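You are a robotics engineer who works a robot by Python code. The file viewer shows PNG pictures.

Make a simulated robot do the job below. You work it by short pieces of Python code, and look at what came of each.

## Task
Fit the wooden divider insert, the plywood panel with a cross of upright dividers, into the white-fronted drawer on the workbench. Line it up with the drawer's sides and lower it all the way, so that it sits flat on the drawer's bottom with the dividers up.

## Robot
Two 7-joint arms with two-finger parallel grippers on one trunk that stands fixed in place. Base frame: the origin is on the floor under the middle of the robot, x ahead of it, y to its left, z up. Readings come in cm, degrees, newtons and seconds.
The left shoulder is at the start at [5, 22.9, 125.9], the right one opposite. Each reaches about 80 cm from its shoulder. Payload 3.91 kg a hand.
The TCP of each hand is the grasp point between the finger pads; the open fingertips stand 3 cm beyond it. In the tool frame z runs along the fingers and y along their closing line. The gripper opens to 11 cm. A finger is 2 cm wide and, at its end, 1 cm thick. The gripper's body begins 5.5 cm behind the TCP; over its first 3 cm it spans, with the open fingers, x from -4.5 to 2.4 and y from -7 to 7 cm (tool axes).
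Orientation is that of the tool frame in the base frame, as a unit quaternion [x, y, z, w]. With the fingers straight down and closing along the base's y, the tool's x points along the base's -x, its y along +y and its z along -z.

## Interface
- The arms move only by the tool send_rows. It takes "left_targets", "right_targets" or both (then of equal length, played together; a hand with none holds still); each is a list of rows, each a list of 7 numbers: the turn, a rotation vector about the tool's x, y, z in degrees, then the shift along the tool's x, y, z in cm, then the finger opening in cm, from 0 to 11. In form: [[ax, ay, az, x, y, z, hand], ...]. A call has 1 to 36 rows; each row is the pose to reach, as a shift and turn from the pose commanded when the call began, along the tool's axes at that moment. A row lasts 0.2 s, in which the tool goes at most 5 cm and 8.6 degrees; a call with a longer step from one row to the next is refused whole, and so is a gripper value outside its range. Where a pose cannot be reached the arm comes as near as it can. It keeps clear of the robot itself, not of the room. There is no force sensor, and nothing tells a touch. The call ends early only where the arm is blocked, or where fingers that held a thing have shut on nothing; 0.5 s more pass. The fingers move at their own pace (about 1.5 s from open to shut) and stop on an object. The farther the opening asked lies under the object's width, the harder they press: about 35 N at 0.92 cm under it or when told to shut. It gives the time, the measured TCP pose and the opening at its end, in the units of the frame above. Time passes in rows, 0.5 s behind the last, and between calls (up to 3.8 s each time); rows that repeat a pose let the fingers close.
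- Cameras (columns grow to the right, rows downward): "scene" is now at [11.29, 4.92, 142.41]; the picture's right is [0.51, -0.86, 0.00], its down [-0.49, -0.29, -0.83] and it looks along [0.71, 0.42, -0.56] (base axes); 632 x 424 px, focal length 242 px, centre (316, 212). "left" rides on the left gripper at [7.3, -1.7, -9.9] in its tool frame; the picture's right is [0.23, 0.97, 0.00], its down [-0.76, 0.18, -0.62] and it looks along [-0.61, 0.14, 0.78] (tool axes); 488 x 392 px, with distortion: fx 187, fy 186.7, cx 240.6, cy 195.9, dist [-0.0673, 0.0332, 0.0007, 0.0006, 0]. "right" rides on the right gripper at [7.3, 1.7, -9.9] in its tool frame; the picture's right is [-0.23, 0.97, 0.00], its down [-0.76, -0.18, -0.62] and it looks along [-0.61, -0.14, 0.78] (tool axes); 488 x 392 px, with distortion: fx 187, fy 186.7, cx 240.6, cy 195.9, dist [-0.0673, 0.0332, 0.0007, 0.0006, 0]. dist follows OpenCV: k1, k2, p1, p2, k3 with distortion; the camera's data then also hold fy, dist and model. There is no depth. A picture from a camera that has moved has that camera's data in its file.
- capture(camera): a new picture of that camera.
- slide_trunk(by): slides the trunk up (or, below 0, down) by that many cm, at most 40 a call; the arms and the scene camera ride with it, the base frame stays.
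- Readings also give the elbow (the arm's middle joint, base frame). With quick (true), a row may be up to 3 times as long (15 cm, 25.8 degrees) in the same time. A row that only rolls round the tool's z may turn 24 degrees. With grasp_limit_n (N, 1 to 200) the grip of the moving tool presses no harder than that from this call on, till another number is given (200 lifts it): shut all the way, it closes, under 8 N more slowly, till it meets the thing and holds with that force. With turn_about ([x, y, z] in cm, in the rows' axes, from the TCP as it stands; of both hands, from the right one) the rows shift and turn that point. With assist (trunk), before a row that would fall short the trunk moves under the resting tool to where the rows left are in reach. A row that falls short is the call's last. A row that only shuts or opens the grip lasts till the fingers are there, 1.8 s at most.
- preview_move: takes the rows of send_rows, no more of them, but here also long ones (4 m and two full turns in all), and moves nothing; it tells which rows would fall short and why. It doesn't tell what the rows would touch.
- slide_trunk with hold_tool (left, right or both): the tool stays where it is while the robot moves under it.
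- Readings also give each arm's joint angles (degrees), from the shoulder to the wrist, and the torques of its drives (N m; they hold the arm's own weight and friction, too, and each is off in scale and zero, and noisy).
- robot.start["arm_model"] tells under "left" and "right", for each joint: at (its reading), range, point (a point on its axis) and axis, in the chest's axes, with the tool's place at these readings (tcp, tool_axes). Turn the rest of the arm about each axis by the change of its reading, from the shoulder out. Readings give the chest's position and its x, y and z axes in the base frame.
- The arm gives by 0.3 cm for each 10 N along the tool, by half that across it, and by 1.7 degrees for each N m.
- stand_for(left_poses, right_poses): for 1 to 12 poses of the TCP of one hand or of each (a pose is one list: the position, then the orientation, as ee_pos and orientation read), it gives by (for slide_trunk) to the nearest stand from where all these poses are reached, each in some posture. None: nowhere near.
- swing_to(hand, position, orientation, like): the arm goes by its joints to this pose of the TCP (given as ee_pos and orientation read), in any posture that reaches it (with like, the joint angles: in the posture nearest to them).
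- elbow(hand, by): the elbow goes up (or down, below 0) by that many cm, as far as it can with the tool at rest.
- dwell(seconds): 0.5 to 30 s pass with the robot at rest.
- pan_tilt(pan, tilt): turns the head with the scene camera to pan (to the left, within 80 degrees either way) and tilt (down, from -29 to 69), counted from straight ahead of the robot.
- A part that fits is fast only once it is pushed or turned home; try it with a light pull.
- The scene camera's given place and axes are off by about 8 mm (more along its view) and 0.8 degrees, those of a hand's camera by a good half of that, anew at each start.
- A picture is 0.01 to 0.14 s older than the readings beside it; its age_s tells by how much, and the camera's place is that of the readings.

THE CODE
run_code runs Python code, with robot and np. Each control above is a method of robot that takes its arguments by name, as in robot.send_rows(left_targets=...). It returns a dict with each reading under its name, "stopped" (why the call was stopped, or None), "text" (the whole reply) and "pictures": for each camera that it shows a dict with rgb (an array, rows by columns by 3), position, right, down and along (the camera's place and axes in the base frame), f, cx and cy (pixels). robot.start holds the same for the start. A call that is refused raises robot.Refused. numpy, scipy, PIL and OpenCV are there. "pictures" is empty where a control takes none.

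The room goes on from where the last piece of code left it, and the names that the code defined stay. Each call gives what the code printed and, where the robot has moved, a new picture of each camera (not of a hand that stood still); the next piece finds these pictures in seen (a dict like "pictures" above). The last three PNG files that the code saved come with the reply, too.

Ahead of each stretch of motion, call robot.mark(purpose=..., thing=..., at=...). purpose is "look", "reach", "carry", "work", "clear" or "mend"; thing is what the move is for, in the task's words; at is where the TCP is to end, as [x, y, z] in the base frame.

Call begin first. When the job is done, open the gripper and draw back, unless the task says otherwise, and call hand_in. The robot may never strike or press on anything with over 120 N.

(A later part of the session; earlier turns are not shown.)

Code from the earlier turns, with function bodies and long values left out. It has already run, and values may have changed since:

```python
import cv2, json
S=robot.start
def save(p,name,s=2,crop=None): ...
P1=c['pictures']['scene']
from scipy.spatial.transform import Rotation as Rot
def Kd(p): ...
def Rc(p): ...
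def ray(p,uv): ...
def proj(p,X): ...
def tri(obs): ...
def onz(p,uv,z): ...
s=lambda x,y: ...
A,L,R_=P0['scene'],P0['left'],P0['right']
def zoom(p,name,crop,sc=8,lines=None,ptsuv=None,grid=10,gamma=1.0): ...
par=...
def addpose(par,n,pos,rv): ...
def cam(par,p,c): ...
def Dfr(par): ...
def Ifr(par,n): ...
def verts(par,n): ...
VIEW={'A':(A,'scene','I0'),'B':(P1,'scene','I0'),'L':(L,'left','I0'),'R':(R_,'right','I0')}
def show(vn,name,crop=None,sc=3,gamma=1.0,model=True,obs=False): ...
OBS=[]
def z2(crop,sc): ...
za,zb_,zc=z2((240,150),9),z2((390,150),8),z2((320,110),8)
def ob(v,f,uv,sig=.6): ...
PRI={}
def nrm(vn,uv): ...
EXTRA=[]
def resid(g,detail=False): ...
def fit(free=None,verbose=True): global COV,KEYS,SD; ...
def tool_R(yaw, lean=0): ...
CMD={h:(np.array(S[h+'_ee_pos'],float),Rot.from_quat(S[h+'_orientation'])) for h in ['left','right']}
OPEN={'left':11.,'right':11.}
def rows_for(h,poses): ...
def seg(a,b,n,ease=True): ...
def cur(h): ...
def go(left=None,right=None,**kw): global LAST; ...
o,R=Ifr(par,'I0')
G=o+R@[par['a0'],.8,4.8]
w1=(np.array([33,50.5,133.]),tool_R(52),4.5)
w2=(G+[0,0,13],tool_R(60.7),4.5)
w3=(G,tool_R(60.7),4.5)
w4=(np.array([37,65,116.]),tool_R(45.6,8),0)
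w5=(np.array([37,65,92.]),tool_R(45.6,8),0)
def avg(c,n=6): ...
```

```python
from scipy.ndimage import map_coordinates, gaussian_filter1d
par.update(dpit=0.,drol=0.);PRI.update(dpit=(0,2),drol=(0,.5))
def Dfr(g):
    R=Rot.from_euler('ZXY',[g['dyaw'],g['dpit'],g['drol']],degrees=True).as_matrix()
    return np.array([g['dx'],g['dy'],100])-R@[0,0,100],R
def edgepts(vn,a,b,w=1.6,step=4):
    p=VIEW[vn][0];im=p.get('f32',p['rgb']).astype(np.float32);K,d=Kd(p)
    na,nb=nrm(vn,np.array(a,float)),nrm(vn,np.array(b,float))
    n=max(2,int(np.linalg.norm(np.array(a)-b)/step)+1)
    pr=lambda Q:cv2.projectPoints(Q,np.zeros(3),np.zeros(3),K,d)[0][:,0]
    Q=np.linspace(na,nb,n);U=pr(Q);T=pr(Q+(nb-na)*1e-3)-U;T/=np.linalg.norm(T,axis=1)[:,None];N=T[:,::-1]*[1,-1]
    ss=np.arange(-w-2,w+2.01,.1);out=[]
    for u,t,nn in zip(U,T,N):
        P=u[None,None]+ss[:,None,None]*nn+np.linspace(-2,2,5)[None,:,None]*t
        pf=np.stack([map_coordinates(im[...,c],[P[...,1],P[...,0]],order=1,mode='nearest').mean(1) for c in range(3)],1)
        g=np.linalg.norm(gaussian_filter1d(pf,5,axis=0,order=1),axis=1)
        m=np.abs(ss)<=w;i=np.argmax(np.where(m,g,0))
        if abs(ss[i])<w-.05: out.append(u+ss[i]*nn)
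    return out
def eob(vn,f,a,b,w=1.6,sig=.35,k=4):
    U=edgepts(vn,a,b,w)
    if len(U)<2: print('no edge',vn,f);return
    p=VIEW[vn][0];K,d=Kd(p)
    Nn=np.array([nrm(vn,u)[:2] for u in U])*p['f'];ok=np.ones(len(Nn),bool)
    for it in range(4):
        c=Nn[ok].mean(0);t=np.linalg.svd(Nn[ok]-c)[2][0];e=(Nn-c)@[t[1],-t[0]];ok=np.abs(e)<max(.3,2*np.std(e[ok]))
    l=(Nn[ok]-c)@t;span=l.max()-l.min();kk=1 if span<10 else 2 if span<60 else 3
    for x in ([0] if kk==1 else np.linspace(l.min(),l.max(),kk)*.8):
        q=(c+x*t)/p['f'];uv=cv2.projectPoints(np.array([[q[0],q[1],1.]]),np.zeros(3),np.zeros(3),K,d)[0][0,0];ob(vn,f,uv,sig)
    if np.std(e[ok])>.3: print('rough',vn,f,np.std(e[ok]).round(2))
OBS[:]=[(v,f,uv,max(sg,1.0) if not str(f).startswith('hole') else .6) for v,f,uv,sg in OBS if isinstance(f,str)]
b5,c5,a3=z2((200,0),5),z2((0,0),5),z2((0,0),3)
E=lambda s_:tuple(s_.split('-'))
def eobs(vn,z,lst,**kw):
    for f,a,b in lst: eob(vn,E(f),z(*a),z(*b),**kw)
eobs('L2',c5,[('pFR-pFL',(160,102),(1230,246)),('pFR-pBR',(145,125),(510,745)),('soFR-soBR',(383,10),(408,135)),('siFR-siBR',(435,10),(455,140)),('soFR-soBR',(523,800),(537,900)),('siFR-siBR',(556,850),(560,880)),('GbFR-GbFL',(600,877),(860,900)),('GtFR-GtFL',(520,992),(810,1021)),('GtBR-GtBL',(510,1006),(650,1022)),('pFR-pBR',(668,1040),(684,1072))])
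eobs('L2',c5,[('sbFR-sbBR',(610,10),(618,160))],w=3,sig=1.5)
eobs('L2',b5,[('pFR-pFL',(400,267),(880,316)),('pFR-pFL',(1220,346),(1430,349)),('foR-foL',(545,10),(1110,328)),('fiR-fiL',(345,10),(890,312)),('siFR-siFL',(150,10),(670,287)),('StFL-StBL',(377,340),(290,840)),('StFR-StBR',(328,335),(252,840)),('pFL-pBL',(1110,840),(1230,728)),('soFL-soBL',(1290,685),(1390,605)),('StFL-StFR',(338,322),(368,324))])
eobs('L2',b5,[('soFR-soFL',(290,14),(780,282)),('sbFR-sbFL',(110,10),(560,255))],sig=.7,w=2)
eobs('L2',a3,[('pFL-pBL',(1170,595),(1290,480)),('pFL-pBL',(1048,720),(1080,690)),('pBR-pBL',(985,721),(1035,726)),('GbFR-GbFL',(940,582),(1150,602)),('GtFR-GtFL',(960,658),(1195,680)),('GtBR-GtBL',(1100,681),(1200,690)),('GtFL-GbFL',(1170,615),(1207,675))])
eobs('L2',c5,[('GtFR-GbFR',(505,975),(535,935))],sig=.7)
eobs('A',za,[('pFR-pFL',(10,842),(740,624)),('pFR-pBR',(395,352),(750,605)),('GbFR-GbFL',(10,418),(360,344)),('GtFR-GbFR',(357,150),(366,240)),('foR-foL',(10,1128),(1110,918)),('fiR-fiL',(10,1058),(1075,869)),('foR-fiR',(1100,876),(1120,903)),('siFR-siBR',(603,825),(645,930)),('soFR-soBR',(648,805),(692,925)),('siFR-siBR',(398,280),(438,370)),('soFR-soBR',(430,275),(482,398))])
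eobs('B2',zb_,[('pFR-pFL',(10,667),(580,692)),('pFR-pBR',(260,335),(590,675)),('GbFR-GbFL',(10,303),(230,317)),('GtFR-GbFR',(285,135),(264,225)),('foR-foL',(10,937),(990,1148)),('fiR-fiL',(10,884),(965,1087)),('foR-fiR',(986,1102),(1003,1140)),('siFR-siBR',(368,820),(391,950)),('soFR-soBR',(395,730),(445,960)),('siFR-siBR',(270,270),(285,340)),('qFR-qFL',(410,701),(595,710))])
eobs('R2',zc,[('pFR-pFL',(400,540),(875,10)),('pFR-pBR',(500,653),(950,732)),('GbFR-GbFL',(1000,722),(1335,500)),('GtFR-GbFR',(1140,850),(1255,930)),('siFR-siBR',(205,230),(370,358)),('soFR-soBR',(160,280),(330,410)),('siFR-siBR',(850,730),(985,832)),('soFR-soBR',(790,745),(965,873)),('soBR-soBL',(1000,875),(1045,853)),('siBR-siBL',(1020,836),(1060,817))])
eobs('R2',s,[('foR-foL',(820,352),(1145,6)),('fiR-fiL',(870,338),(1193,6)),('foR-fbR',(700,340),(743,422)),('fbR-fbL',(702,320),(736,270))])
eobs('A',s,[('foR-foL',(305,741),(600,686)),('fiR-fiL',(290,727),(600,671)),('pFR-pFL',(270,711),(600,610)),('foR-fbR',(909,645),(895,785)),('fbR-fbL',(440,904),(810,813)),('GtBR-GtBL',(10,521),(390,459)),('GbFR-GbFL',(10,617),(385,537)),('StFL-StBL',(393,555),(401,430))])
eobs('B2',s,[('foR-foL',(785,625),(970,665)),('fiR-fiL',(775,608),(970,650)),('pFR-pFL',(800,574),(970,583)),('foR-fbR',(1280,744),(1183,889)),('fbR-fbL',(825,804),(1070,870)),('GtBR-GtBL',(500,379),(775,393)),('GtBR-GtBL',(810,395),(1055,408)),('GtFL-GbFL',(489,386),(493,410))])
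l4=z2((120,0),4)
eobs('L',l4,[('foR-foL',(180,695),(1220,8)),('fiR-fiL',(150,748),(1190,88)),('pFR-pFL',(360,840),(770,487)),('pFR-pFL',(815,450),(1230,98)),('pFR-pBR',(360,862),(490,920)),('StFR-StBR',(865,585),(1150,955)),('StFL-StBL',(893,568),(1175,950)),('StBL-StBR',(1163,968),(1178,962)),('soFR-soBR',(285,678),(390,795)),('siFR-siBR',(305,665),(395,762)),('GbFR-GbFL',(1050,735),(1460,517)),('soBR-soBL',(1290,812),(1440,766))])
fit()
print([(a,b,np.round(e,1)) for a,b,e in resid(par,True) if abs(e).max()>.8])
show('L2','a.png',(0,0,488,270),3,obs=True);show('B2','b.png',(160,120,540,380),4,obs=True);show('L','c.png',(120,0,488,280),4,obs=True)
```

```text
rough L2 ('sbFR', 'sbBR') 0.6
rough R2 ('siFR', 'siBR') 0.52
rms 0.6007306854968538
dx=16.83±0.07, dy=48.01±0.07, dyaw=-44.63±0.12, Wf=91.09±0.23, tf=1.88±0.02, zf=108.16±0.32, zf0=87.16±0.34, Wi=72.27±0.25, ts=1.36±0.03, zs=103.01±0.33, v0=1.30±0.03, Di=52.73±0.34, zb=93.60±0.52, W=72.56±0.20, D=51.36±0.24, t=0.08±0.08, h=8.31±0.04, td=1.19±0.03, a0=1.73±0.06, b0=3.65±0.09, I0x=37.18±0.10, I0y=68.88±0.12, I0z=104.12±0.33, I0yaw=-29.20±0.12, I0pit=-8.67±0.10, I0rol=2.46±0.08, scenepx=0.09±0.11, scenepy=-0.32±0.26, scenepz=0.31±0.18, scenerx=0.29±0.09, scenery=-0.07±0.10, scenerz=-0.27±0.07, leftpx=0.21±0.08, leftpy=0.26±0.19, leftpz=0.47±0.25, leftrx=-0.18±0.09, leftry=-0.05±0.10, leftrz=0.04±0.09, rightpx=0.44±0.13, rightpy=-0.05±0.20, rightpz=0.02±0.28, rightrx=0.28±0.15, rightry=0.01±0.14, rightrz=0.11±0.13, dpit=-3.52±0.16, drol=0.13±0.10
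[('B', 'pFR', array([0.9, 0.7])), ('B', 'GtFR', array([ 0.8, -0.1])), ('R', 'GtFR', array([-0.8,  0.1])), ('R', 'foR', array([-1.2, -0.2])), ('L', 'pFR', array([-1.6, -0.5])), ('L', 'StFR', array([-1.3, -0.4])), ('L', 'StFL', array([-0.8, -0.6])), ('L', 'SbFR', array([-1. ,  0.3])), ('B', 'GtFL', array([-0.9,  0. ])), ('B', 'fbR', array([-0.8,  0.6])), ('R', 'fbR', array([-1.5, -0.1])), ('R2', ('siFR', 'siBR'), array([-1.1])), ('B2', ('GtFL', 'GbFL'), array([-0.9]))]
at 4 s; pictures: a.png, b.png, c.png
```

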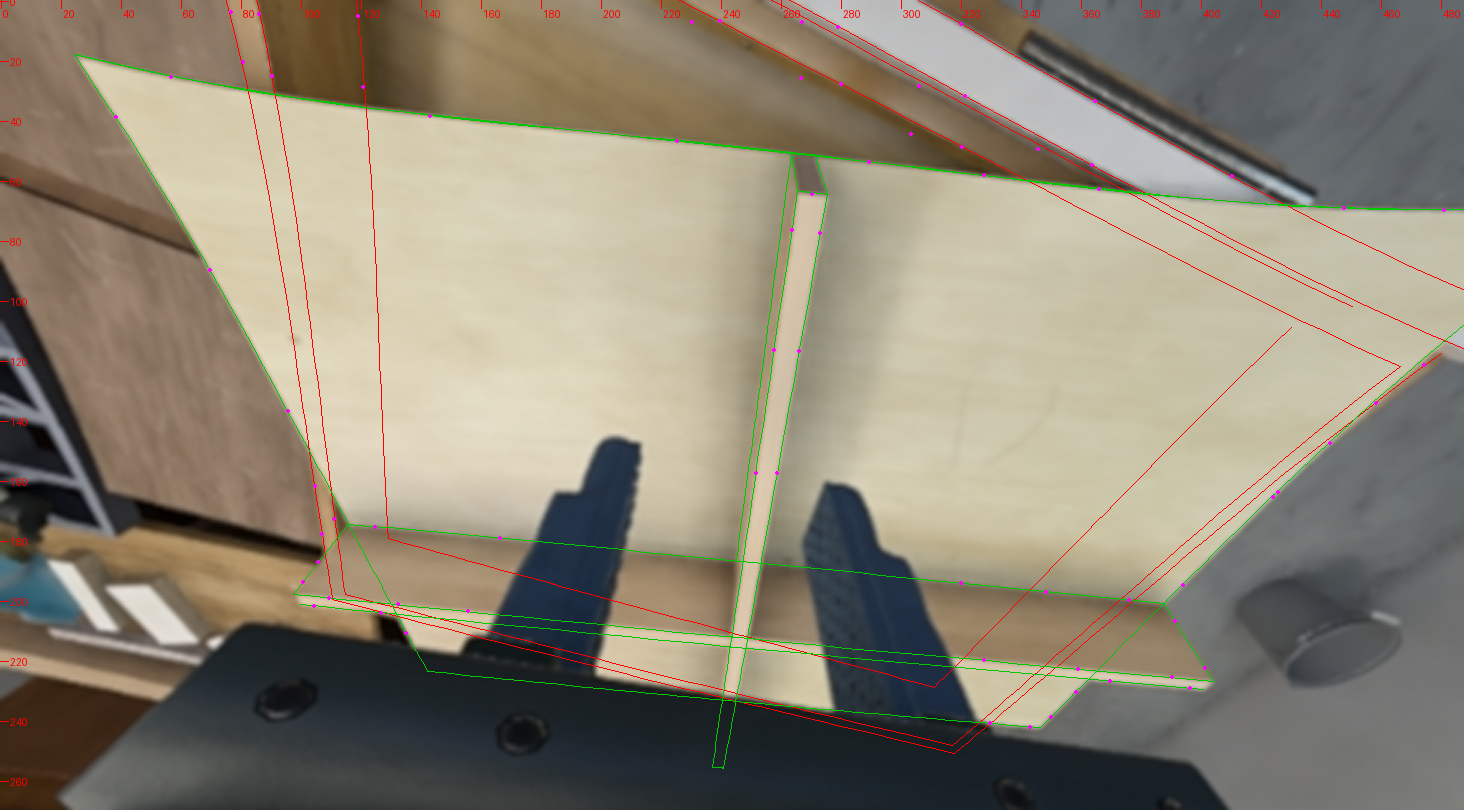

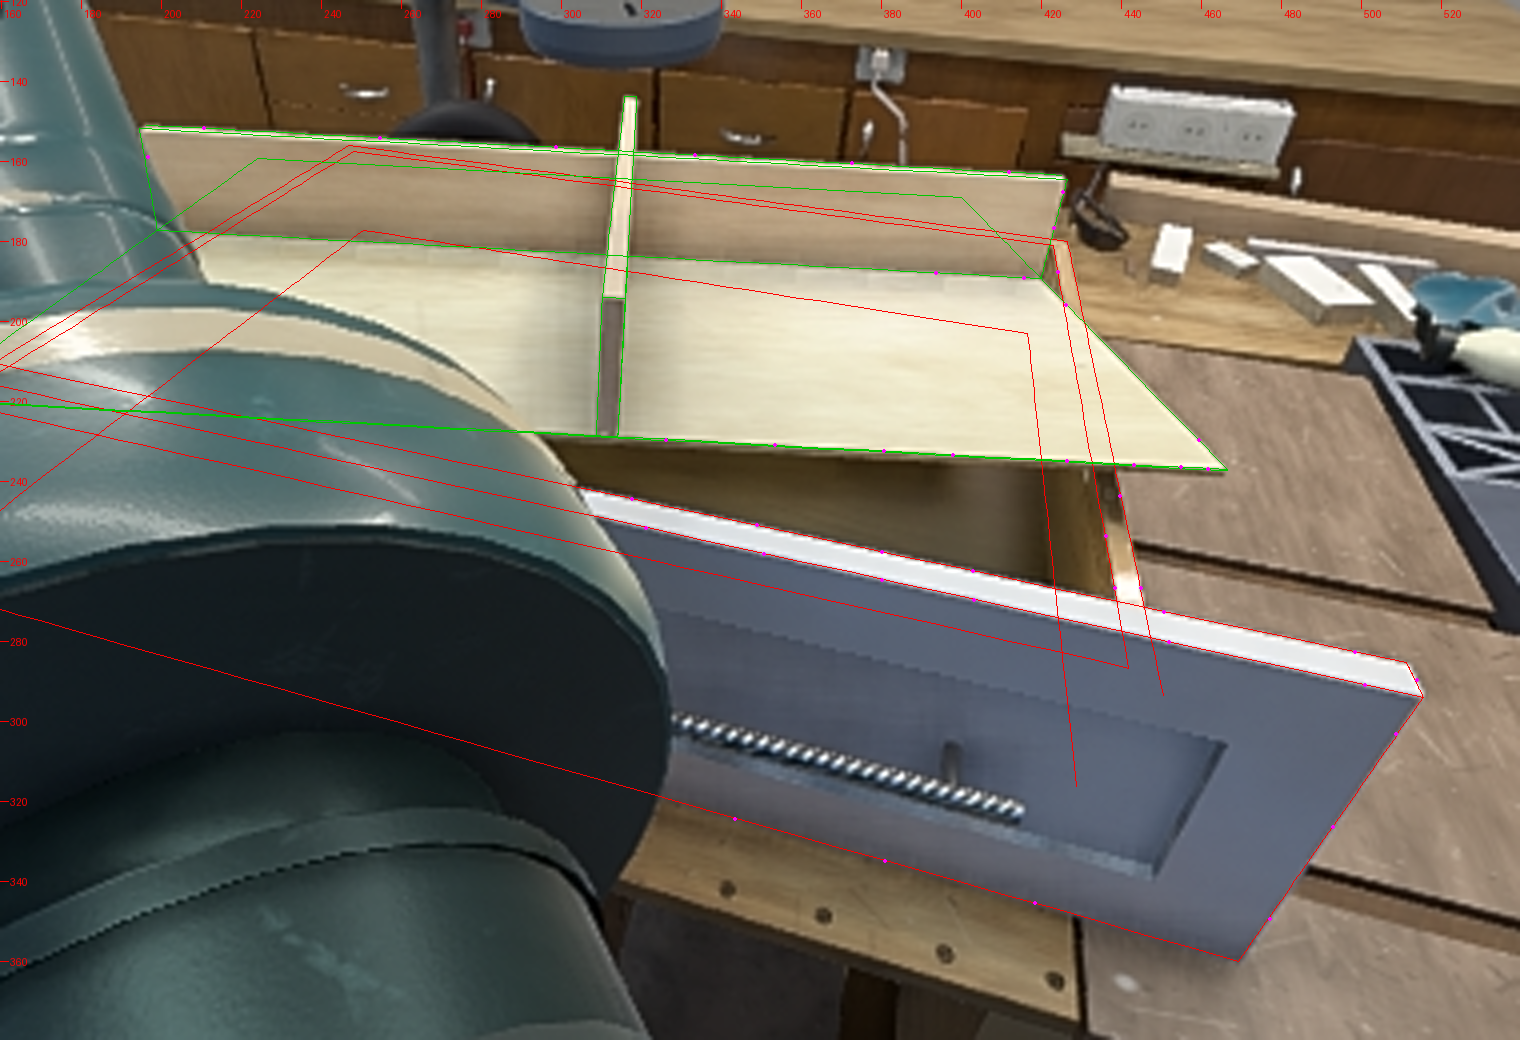

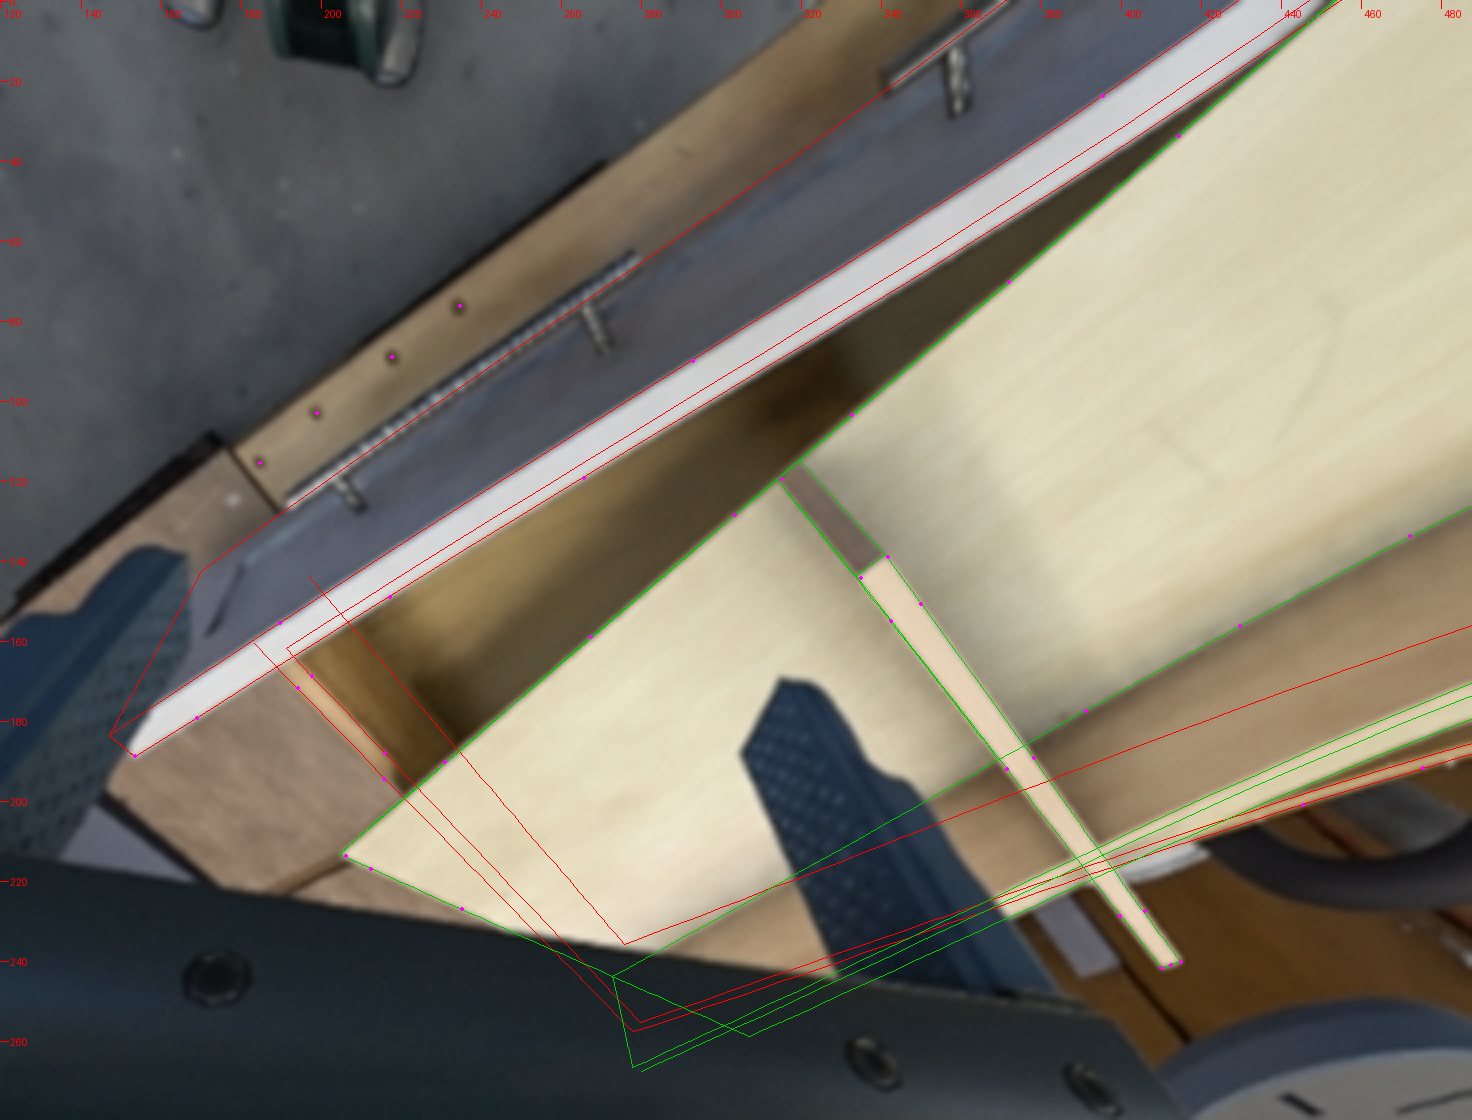

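```python
def profile(vn,f,t0,t1):
    p,c,n=VIEW[vn];q=cam(par,p,c);V=verts(par,n);im=p.get('f32',p['rgb']).astype(np.float32)
    Q=V[f[0]]+np.linspace(t0,t1,200)[:,None]*(V[f[1]]-V[f[0]]);U=proj(q,Q)
    T=np.gradient(U,axis=0);T/=np.linalg.norm(T,axis=1)[:,None];N=T[:,::-1]*[1,-1]
    from scipy.spatial import cKDTree
    yy,xx=np.mgrid[:im.shape[0],:im.shape[1]];PP=np.c_[xx.ravel(),yy.ravel()]
    d,i=cKDTree(U).query(PP);m=(d<4.2)&(i>0)&(i<199)
    sd=((PP[m]-U[i[m]])*N[i[m]]).sum(1);val=im[...,1].ravel()[m]
    bins=np.arange(-4,4.01,.5);v=np.array([val[abs(sd-b)<.25].mean() for b in bins])
    print(vn,f,np.round(v));print('  d srgb',np.round(np.diff(v)));print('  d lin',np.round(np.diff(255*(v/255)**2.2)))
profile('L',('pFR','pFL'),.15,.4);profile('L2',('pFR','pFL'),.15,.22);profile('R2',('fiR','fiL'),.15,.3);profile('B2',('fiR','fiL'),.15,.3);profile('B2',('foR','foL'),.05,.3)
```

```text
L ('pFR', 'pFL') [213. 212. 213. 214. 214. 212. 203. 184. 156. 123.  95.  77.  70.  68.  68.  68.  69.]
  d srgb [ -1.   1.   1.  -0.  -2.  -9. -19. -28. -33. -28. -18.  -7.  -2.   0.   0.   0.]
  d lin [ -2.   1.   2.  -0.  -3. -16. -30. -38. -35. -22. -11.  -3.  -1.   0.   0.   0.]
L2 ('pFR', 'pFL') [204. 204. 204. 205. 205. 201. 192. 170. 142. 109.  85.  70.  67.  66.  68.  68.  69.]
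  d srgb [ -0.   1.   1.  -0.  -4.  -9. -22. -28. -33. -24. -16.  -2.  -1.   2.  -0.   1.]
  d lin [ -0.   1.   1.  -0.  -7. -14. -33. -34. -31. -16.  -8.  -1.  -1.   1.  -0.   1.]
R2 ('fiR', 'fiL') [ 87.  84.  85.  85.  82.  85. 102. 135. 166. 203. 229. 238. 241. 241. 240. 240. 240.]
  d srgb [-3.  1. -0. -3.  3. 17. 33. 31. 37. 26.  9.  3.  0. -0. -0.  0.]
  d lin [-2.  1. -0. -1.  2. 11. 29. 36. 56. 47. 17.  5.  0. -1. -1.  0.]
B2 ('fiR', 'fiL') [ 73.  73.  73.  73.  72.  66.  68.  87. 148. 242. 247. 237. 233. 231. 231. 231. 231.]
  d srgb [-0. -0.  0. -2. -5.  1. 19. 61. 95.  4. -9. -4. -2. -0.  0.  0.]
  d lin [ -0.  -0.   0.  -1.  -2.   0.  10.  53. 151.   9. -19.  -8.  -4.  -1.   0.   1.]
B2 ('foR', 'foL') [232. 232. 232. 233. 235. 238. 240. 223. 183. 121.  93.  92.  96.  98.  99.  99.  99.]
  d srgb [ -0.   0.   1.   2.   4.   2. -17. -41. -62. -28.  -1.   4.   3.   1.   0.  -0.]
  d lin [ -0.   0.   1.   3.   7.   4. -33. -68. -73. -22.  -1.   2.   2.   1.   0.  -0.]
at 4 s; pictures: none, as the robot has not moved
```

```python
det=resid(par,True)
OBS[:]=[o for o,d in zip(OBS,det) if not(o[1]==('qFR','qFL') or (o[0]=='R2' and o[1]==('siFR','siBR') and o[2][0]>400))]
for c in ['scene','left','right']:
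    for k in ['cu','cv']: par[c+k]=-.25;PRI[c+k]=(-.25,.35)
def addview(vn,p,c,n,grp=None):
    grp=grp or vn;p=dict(p);p['grp']=grp;VIEW[vn]=(p,c,n)
    for k in ['px','py','pz','rx','ry','rz']:
        par.setdefault('vw_'+grp+k,0.);PRI['vw_'+grp+k]=(0,.04 if k[0]=='p' else .07)
for vn,grp in dict(A='A',B='B',L='L',R='R',L2='L2',B2='B',R2='R').items(): addview(vn,*VIEW[vn],grp)
def cam(g,p,c):
    if '_R' not in p: p['_R']=Rc(p)
    R=p['_R'];q=dict(p);q.pop('_R');gr='vw_'+p.get('grp','none')
    q['position']=p['position']+R@np.array([g[c+k]+g.get(gr+k,0) for k in ['px','py','pz']])
    R2=R@Rot.from_rotvec([g[c+k]+g.get(gr+k,0) for k in ['rx','ry','rz']],degrees=True).as_matrix()
    q['right'],q['down'],q['along']=R2.T;q['cx']=p['cx']+g[c+'cu'];q['cy']=p['cy']+g[c+'cv']
    return q
_jc={}
def resid(g,detail=False):
    out=[];C={};VV={};det=[]
    for vn,f,uv,sig in OBS:
        p,c,n=VIEW[vn]
        if vn not in C: q=cam(g,p,c);C[vn]=(q['position'],np.stack([q['right'],q['down'],q['along']],1),{},np.array([g[c+'cu'],g[c+'cv']]))
        if n not in VV: VV[n]=verts(g,n)
        o,R,cache,dc=C[vn];V=VV[n];key=(vn,uv[0],uv[1])
        if key not in _jc:
            m=nrm(vn,uv);_jc[key]=(m,np.stack([nrm(vn,uv+[1,0])-m,nrm(vn,uv+[0,1])-m],1))
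        m,J=_jc[key];m=m-J@dc
        if isinstance(f,str):
            x=(V[f]-o)@R;e=list((x[:2]/x[2]-m[:2])*p['f'])
        else:
            if f not in cache:
                a=(V[f[0]]-o)@R;b=(V[f[1]]-o)@R
                l=np.array([a[1]*b[2]-a[2]*b[1],a[2]*b[0]-a[0]*b[2],a[0]*b[1]-a[1]*b[0]]);cache[f]=l/np.hypot(l[0],l[1])*p['f']
            e=[cache[f]@m]
        out+=[x/sig for x in e]
        if detail: det.append((vn,f,np.array(e)))
    if detail: return det
    for k,(m,sg) in PRI.items(): out.append((g[k]-m)/sg)
    for fn in EXTRA: out+=list(fn(g))
    return np.array(out)
def rep(): print(', '.join(f'{k}={par[k]:.2f}±{SD[k]:.2f}' for k in KEYS if not k.startswith(('pt_','vw_'))))
def bad(th=.7): print([(a,b,np.round(e,1)) for a,b,e in resid(par,True) if abs(e).max()>th and not isinstance(b,str)])
fit(verbose=False);rep();bad(.5)
g=par;vp=g['W']*g['D']*.6;vl=g['W']*g['h']*g['td'];vs=g['D']*g['h']*g['td'];vt=vp+vl+vs
print('vol',vt,'com',vs*g['a0']/vt,vl*g['b0']/vt,((vl+vs)*g['h']/2-vp*.3)/vt)
od,Rd=Dfr(par);V=verts(par,'I0')
for k in ['qFR','qFL','qBR','qBL','GbFR']: print(k,(V[k]-od)@Rd)
```

```text
dx=16.84±0.13, dy=48.00±0.13, dyaw=-44.72±0.18, Wf=91.19±0.44, tf=1.88±0.02, zf=108.13±0.35, zf0=87.14±0.42, Wi=72.44±0.40, ts=1.35±0.03, zs=102.93±0.38, v0=1.30±0.03, Di=52.94±0.40, zb=93.47±0.56, W=72.65±0.36, D=51.45±0.34, t=0.60±0.10, h=8.32±0.05, td=1.19±0.03, a0=1.75±0.06, b0=3.65±0.09, I0x=37.26±0.19, I0y=68.87±0.21, I0z=104.09±0.37, I0yaw=-29.30±0.18, I0pit=-8.66±0.13, I0rol=2.41±0.12, scenepx=0.05±0.15, scenepy=-0.30±0.27, scenepz=0.21±0.22, scenerx=0.38±0.15, scenery=-0.03±0.16, scenerz=-0.26±0.14, leftpx=0.15±0.11, leftpy=0.19±0.20, leftpz=0.44±0.26, leftrx=-0.17±0.13, leftry=-0.17±0.15, leftrz=0.09±0.15, rightpx=0.29±0.19, rightpy=-0.01±0.21, rightpz=0.04±0.29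, rightrx=0.33±0.19, rightry=-0.01±0.18, rightrz=0.14±0.18, dpit=-3.52±0.18, drol=0.07±0.14, scenecu=-0.34±0.32, scenecv=-0.37±0.34, leftcu=-0.37±0.27, leftcv=-0.34±0.31, rightcu=-0.32±0.33, rightcv=-0.22±0.33
[('L2', ('sbFR', 'sbBR'), array([0.6])), ('L2', ('soFR', 'soFL'), array([-0.8])), ('L2', ('soFR', 'soFL'), array([-0.7])), ('L2', ('soFR', 'soFL'), array([-0.6])), ('B2', ('GtFL', 'GbFL'), array([-0.8]))]
vol 3476.8747097719124 com 0.2570661092655041 0.757512569840979 1.2834202525823906
qFR [ 41.63  13.62 106.76]
qFL [-28.47  -5.38 108.53]
qBR [ 28.11  63.04 102.02]
qBL [-41.99  44.04 103.8 ]
GbFR [ 34.07  41.32 104.71]
at 4 s; pictures: none, as the robot has not moved
```

```python
from scipy.interpolate import CubicSpline
from scipy.spatial.transform import Slerp
o,R=Ifr(par,'I0');G=o+R@[par['a0'],.6,4.5]
RG=Rot.from_matrix(R)*tool_R(90,8.6)
print(G,RG.as_matrix())
zt=RG.apply([0,0,1])
def bez(P,t):
    P=[np.array(p,float) for p in P]
    while len(P)>1: P=[a+(b-a)*t for a,b in zip(P[:-1],P[1:])]
    return P[0]
p0,R0,o0=cur('left');n=14;path=[]
for i in range(1,n+1):
    t=(1-np.cos(np.pi*i/n))/2
    path.append((bez([p0,G-zt*17+[-1,-3,0],G-zt*13,G-zt*7,G],t),Slerp([0,1],Rot.concatenate([R0,RG]))(min(1,t/.6)),4.5))
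for p,_,_ in path: print((p-o)@R)
pv=robot.preview_move(left_targets=rows_for('left',path))['text'];print(pv)
if 'every row is in reach' in pv:
    robot.mark(purpose='reach',thing='wooden divider insert',at=[float(x) for x in G])
    r=go(left=path)
    addview('L3',avg('left'),'left','I0');addview('B3',avg('scene'),'scene','I0')
    show('L3','a.png',(0,0,488,270),3);show('B3','b.png',(160,80,540,300),4)
```

```text
[ 39.56  69.02 108.37] [[-0.49 -0.87 -0.04]
 [-0.87  0.49  0.02]
 [ 0.    0.04 -1.  ]]
[  4.09 -21.4   25.79]
[  3.84 -19.03  25.05]
[  3.47 -15.64  23.89]
[  3.05 -11.88  22.4 ]
[ 2.65 -8.33 20.65]
[ 2.31 -5.39 18.67]
[ 2.05 -3.22 16.49]
[ 1.89 -1.76 14.16]
[ 1.8  -0.83 11.77]
[ 1.76 -0.24  9.47]
[1.75 0.14 7.44]
[1.75 0.39 5.86]
[1.75 0.55 4.85]
[1.75 0.6  4.5 ]
every row is in reach
t: 7.2
left_ee_pos: [39.6, 69.0, 108.36]
left_orientation: [-0.502, 0.865, 0.017, -0.011]
left_opening: 4.38
left_joint angles: [-50.4, 116.1, 13.3, 45.4, -51.2, 76.9, -154.3]
left_joint torques: [9.25, 8.26, 3.42, -3.82, 0.04, -0.05, -0.02]
left_elbow: [17.22, 50.3, 133.25]
right_ee_pos: [34.74, 6.32, 129.48]
right_orientation: [0.001, 1.0, 0.0, 0.0]
right_opening: 11.02
right_joint angles: [114.4, 2.3, -74.7, 85.8, 114.2, -106.6, 90.5]
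right_joint torques: [9.43, 2.38, 4.84, -2.34, -0.15, -0.05, 0.01]
right_elbow: [33.05, -22.35, 139.04]
left joints allow a turn about the tool's z of: [20.0, -350.0]
trunk travel left (down, up): [-47.9, 2.4]
chest position: [-0.05, 0.05, 125.94]
chest axes: [[1.0, 0.0, -0.0001], [0.0, 1.0, -0.0001], [0.0001, 0.0001, 1.0]]
head pan, tilt: [61.9, 36.0]
stopped None
at 7 s; pictures: scene, left, a.png, b.png
```

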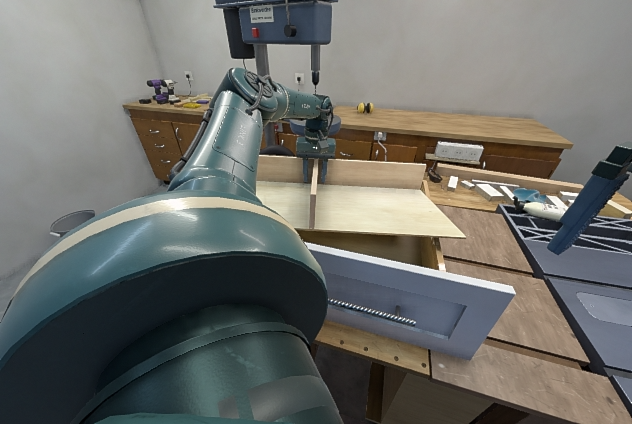

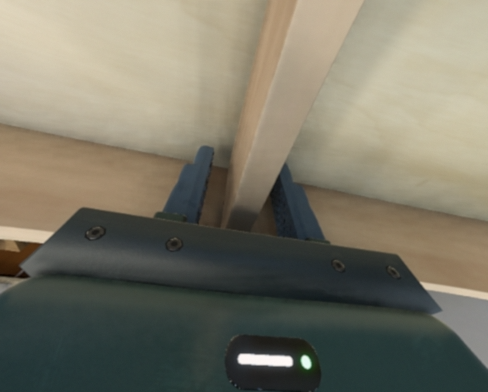

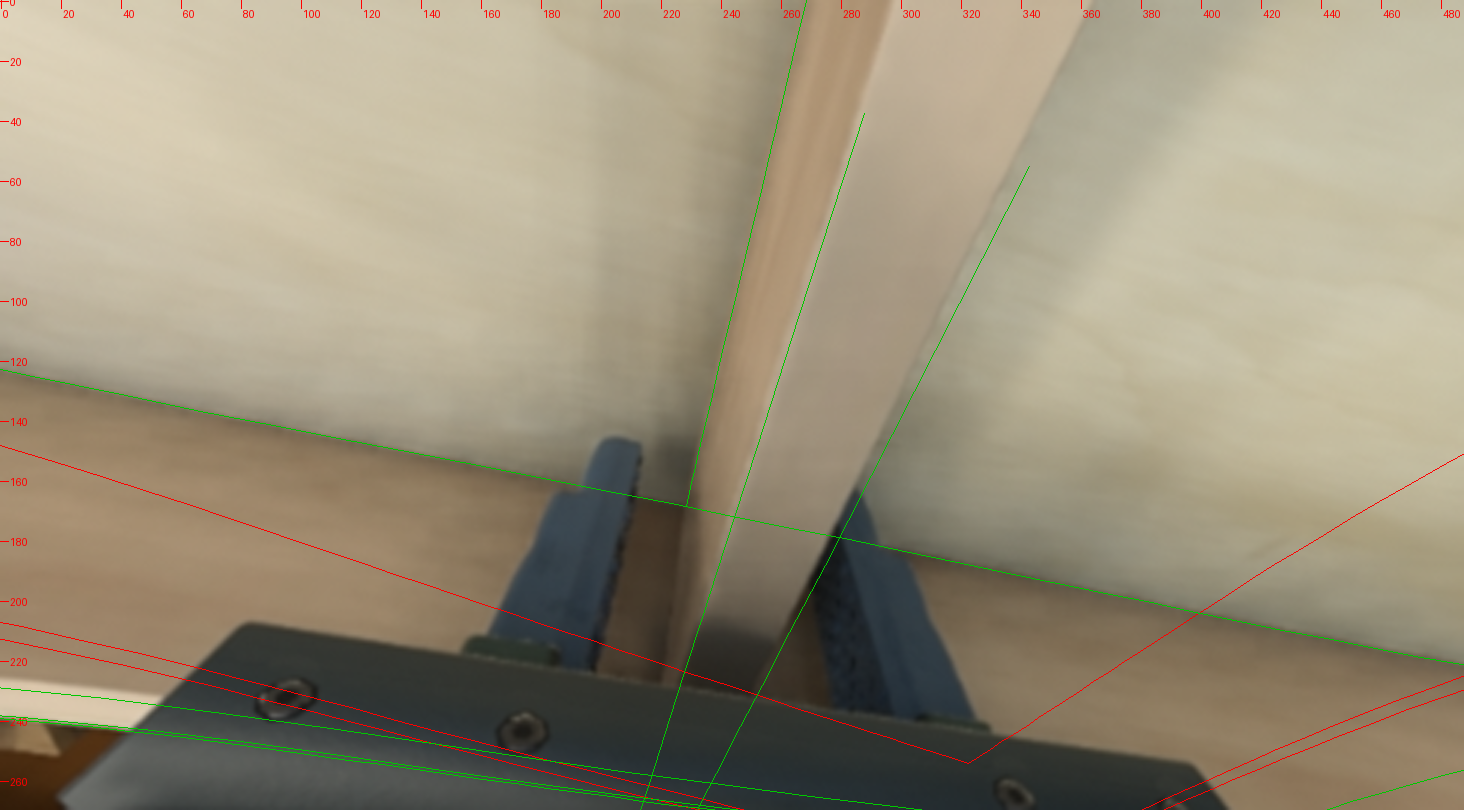

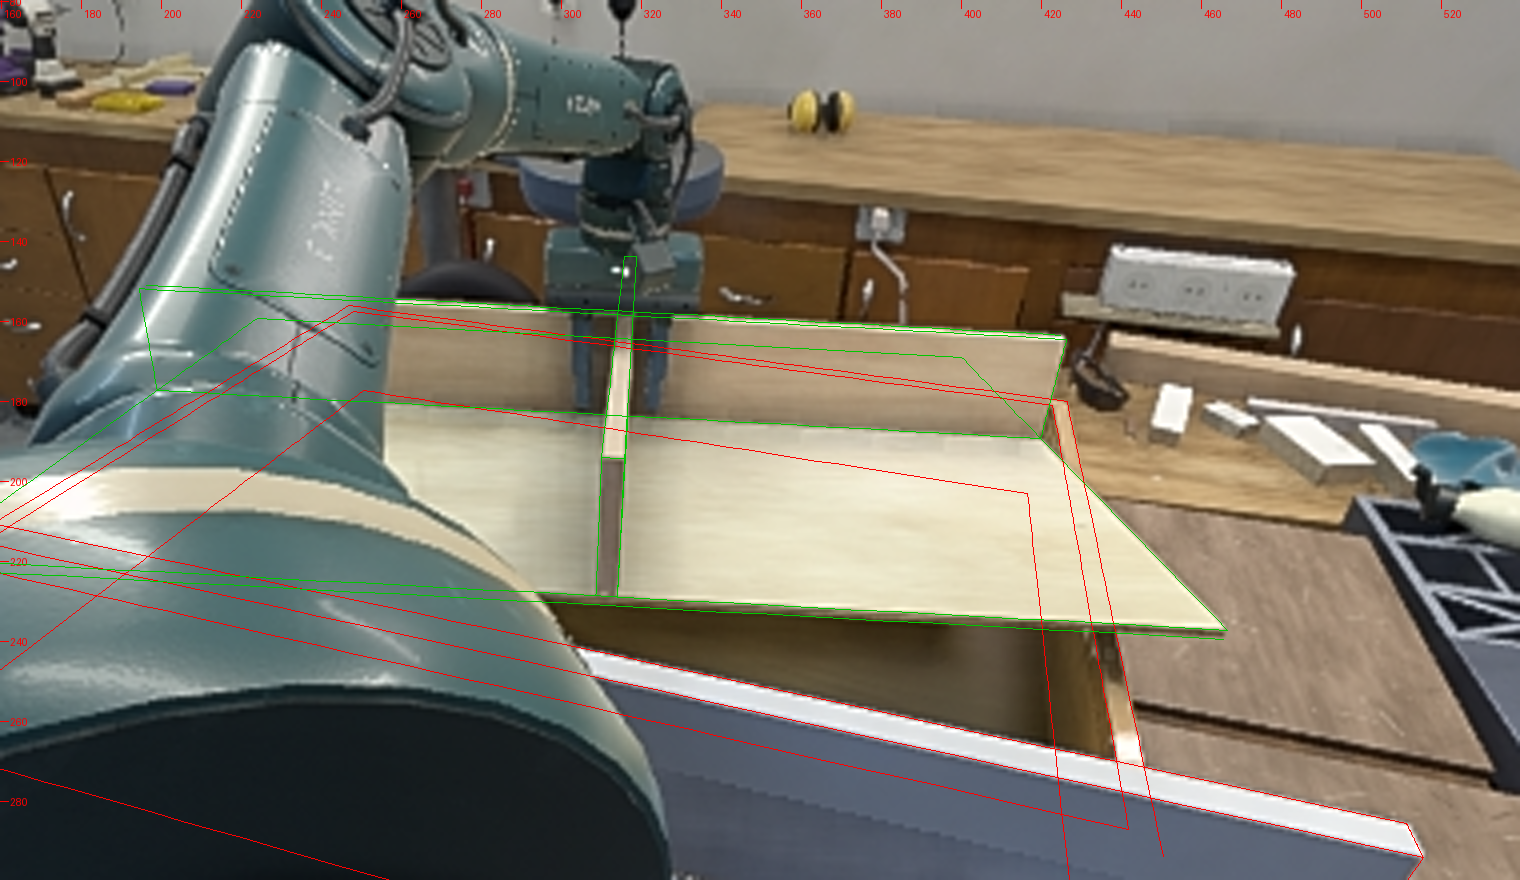

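```python
eobs('L3',a3,[('StFR-StBR',(888,10),(722,520)),('StFL-StBL',(1085,10),(790,615)),('GtFR-GtFL',(8,679),(150,696)),('GtBR-GtBL',(8,717),(115,729))],w=3,sig=.8)
eobs('L3',a3,[('GbFR-GbFL',(10,372),(560,480)),('GbFR-GbFL',(920,555),(1455,662)),('SbFR-XbFR',(812,10),(705,430))],w=4,sig=1.2)
fit(verbose=False);rep();bad(.8)
def meas(r,h='left'): return np.array(r[h+'_ee_pos'],float),Rot.from_quat(r[h+'_orientation'])
oI,RI=Ifr(par,'I0');RI=Rot.from_matrix(RI)
HOLD=(RI.inv().apply(CMD['left'][0]-oI),RI.inv()*CMD['left'][1]);print('tcp in insert',HOLD[0],HOLD[1].as_matrix())
def ins_in_drawer(n):
    od,Rd=Dfr(par);o,R=Ifr(par,n);return (o-od)@Rd,Rot.from_matrix(Rd.T@R).as_euler('ZXY',degrees=True)
def tool_for(uvw,ang,op=0.):
    od,Rd=Dfr(par);Ri=Rot.from_matrix(Rd)*Rot.from_euler('ZXY',ang,degrees=True)
    return (od+Rd@np.array(uvw)+Ri.apply(HOLD[0]),Ri*HOLD[1],op)
c0,a0=ins_in_drawer('I0');print(c0,a0)
vc=(par['v0']+par['Di'])/2
T1=tool_for([c0[0],c0[1]-.8,111.6],[a0[0],0,0]);T2=tool_for([0,vc,111.6],[0,0,0]);T3=tool_for([0,vc,105],[0,0,0]);T4=tool_for([0,vc,93],[0,0,0])
pv=robot.preview_move(left_targets=rows_for('left',[T1,T2,T3,T4]))['text'];print(pv)
if 'every row is in reach' in pv:
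    tq0=np.array(LAST['left_joint torques'])
    robot.mark(purpose='carry',thing='wooden divider insert',at=[float(x) for x in T1[0]])
    c=(*CMD['left'],0.)
    r=go(left=[c]+seg(c,T1,8))
    addview('L4',avg('left'),'left','I1');addview('B4',avg('scene'),'scene','I1');addview('R4',avg('right'),'right','I1')
```

```text
rough L3 ('SbFR', 'XbFR') 0.69
dx=16.89±0.11, dy=48.02±0.12, dyaw=-44.77±0.15, Wf=91.48±0.35, tf=1.89±0.02, zf=107.96±0.32, zf0=86.92±0.38, Wi=72.67±0.33, ts=1.35±0.03, zs=102.76±0.35, v0=1.31±0.03, Di=53.08±0.38, zb=93.29±0.54, W=72.92±0.24, D=51.61±0.26, t=0.60±0.10, h=8.36±0.04, td=1.16±0.02, a0=1.75±0.06, b0=3.66±0.09, I0x=37.38±0.13, I0y=68.93±0.17, I0z=103.88±0.33, I0yaw=-29.34±0.14, I0pit=-8.70±0.11, I0rol=2.41±0.11, scenepx=0.10±0.14, scenepy=-0.22±0.26, scenepz=0.19±0.22, scenerx=0.35±0.14, scenery=0.03±0.13, scenerz=-0.25±0.14, leftpx=0.11±0.11, leftpy=0.25±0.20, leftpz=0.50±0.26, leftrx=-0.10±0.12, leftry=-0.19±0.12, leftrz=0.11±0.15, rightpx=0.20±0.17, rightpy=0.00±0.21, rightpz=0.11±0.28, rightrx=0.34±0.19, rightry=-0.07±0.16, rightrz=0.16±0.16, dpit=-3.56±0.17, drol=0.05±0.13, scenecu=-0.32±0.31, scenecv=-0.37±0.34, leftcu=-0.25±0.25, leftcv=-0.27±0.30, rightcu=-0.33±0.33, rightcv=-0.23±0.33
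[('B2', ('GtFL', 'GbFL'), array([-0.9])), ('L3', ('StFL', 'StBL'), array([0.9])), ('L3', ('GtFR', 'GtFL'), array([-1.])), ('L3', ('GtFR', 'GtFL'), array([-1.])), ('L3', ('GtBR', 'GtBL'), array([2.8])), ('L3', ('GtBR', 'GtBL'), array([3.])), ('L3', ('SbFR', 'XbFR'), array([-3.9])), ('L3', ('SbFR', 'XbFR'), array([-2.1]))]
tcp in insert [1.67 0.45 4.69] [[ 0.   -1.   -0.  ]
 [-0.99 -0.    0.15]
 [-0.15 -0.   -0.99]]
[ -0.19  28.98 105.69] [15.31 -5.29  1.41]
every row is in reach
t: 10.9
left_ee_pos: [39.01, 68.32, 114.41]
left_orientation: [-0.506, 0.861, 0.031, 0.034]
left_opening: 1.19
left_joint angles: [-27.5, 114.7, 4.2, 57.3, -61.5, 78.2, -146.5]
left_joint torques: [13.35, 19.71, 8.23, -6.3, -0.37, -0.05, -0.18]
left_elbow: [12.63, 50.86, 136.56]
right_ee_pos: [34.79, 6.46, 129.43]
right_orientation: [0.001, 1.0, 0.0, 0.0]
right_opening: 11.02
right_joint angles: [114.4, 2.3, -74.7, 85.8, 114.2, -106.6, 90.4]
right_joint torques: [9.38, 2.54, 4.67, -2.27, -0.14, -0.06, 0.0]
right_elbow: [33.05, -22.35, 139.04]
left joints allow a turn about the tool's z of: [20.0, -350.0]
trunk travel left (down, up): [-47.9, 2.4]
chest position: [-0.01, 0.25, 125.87]
chest axes: [[1.0, 0.0, -0.001], [0.0, 1.0, -0.0019], [0.001, 0.0019, 1.0]]
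head pan, tilt: [61.9, 36.0]
stopped None
at 11 s; pictures: scene, left
```

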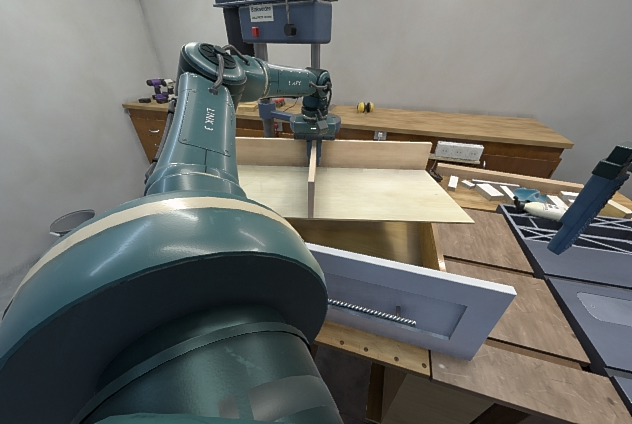

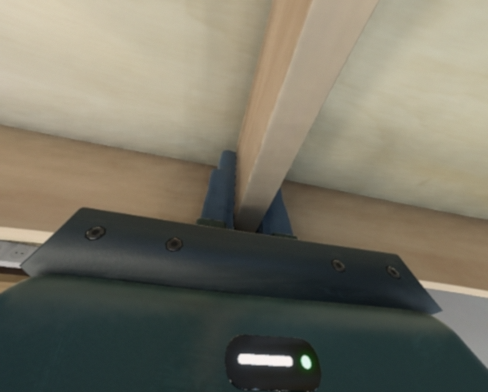

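```python
def setpose(n,tp,tR):
    Ri=tR*HOLD[1].inv();addpose(par,n,tp-Ri.apply(HOLD[0]),Ri.as_euler('ZXY',degrees=True))
M1=meas(LAST);setpose('I1',*M1)
print(CMD['left'][0],M1[0],(CMD['left'][1].inv()*M1[1]).as_rotvec(degrees=True),ins_in_drawer('I1'))
show('L4','a.png',(0,0,488,330),3);show('B4','b.png',(220,110,530,310),5);show('R4','c.png',(280,0,488,250),5)
```

```text
[ 38.96  68.4  114.45] [ 39.01  68.32 114.41] [-0.14  0.06 -0.37] (array([ -0.09,  28.15, 111.56]), array([15.7 , -0.06,  0.08]))
at 11 s; pictures: a.png, b.png, c.png
```

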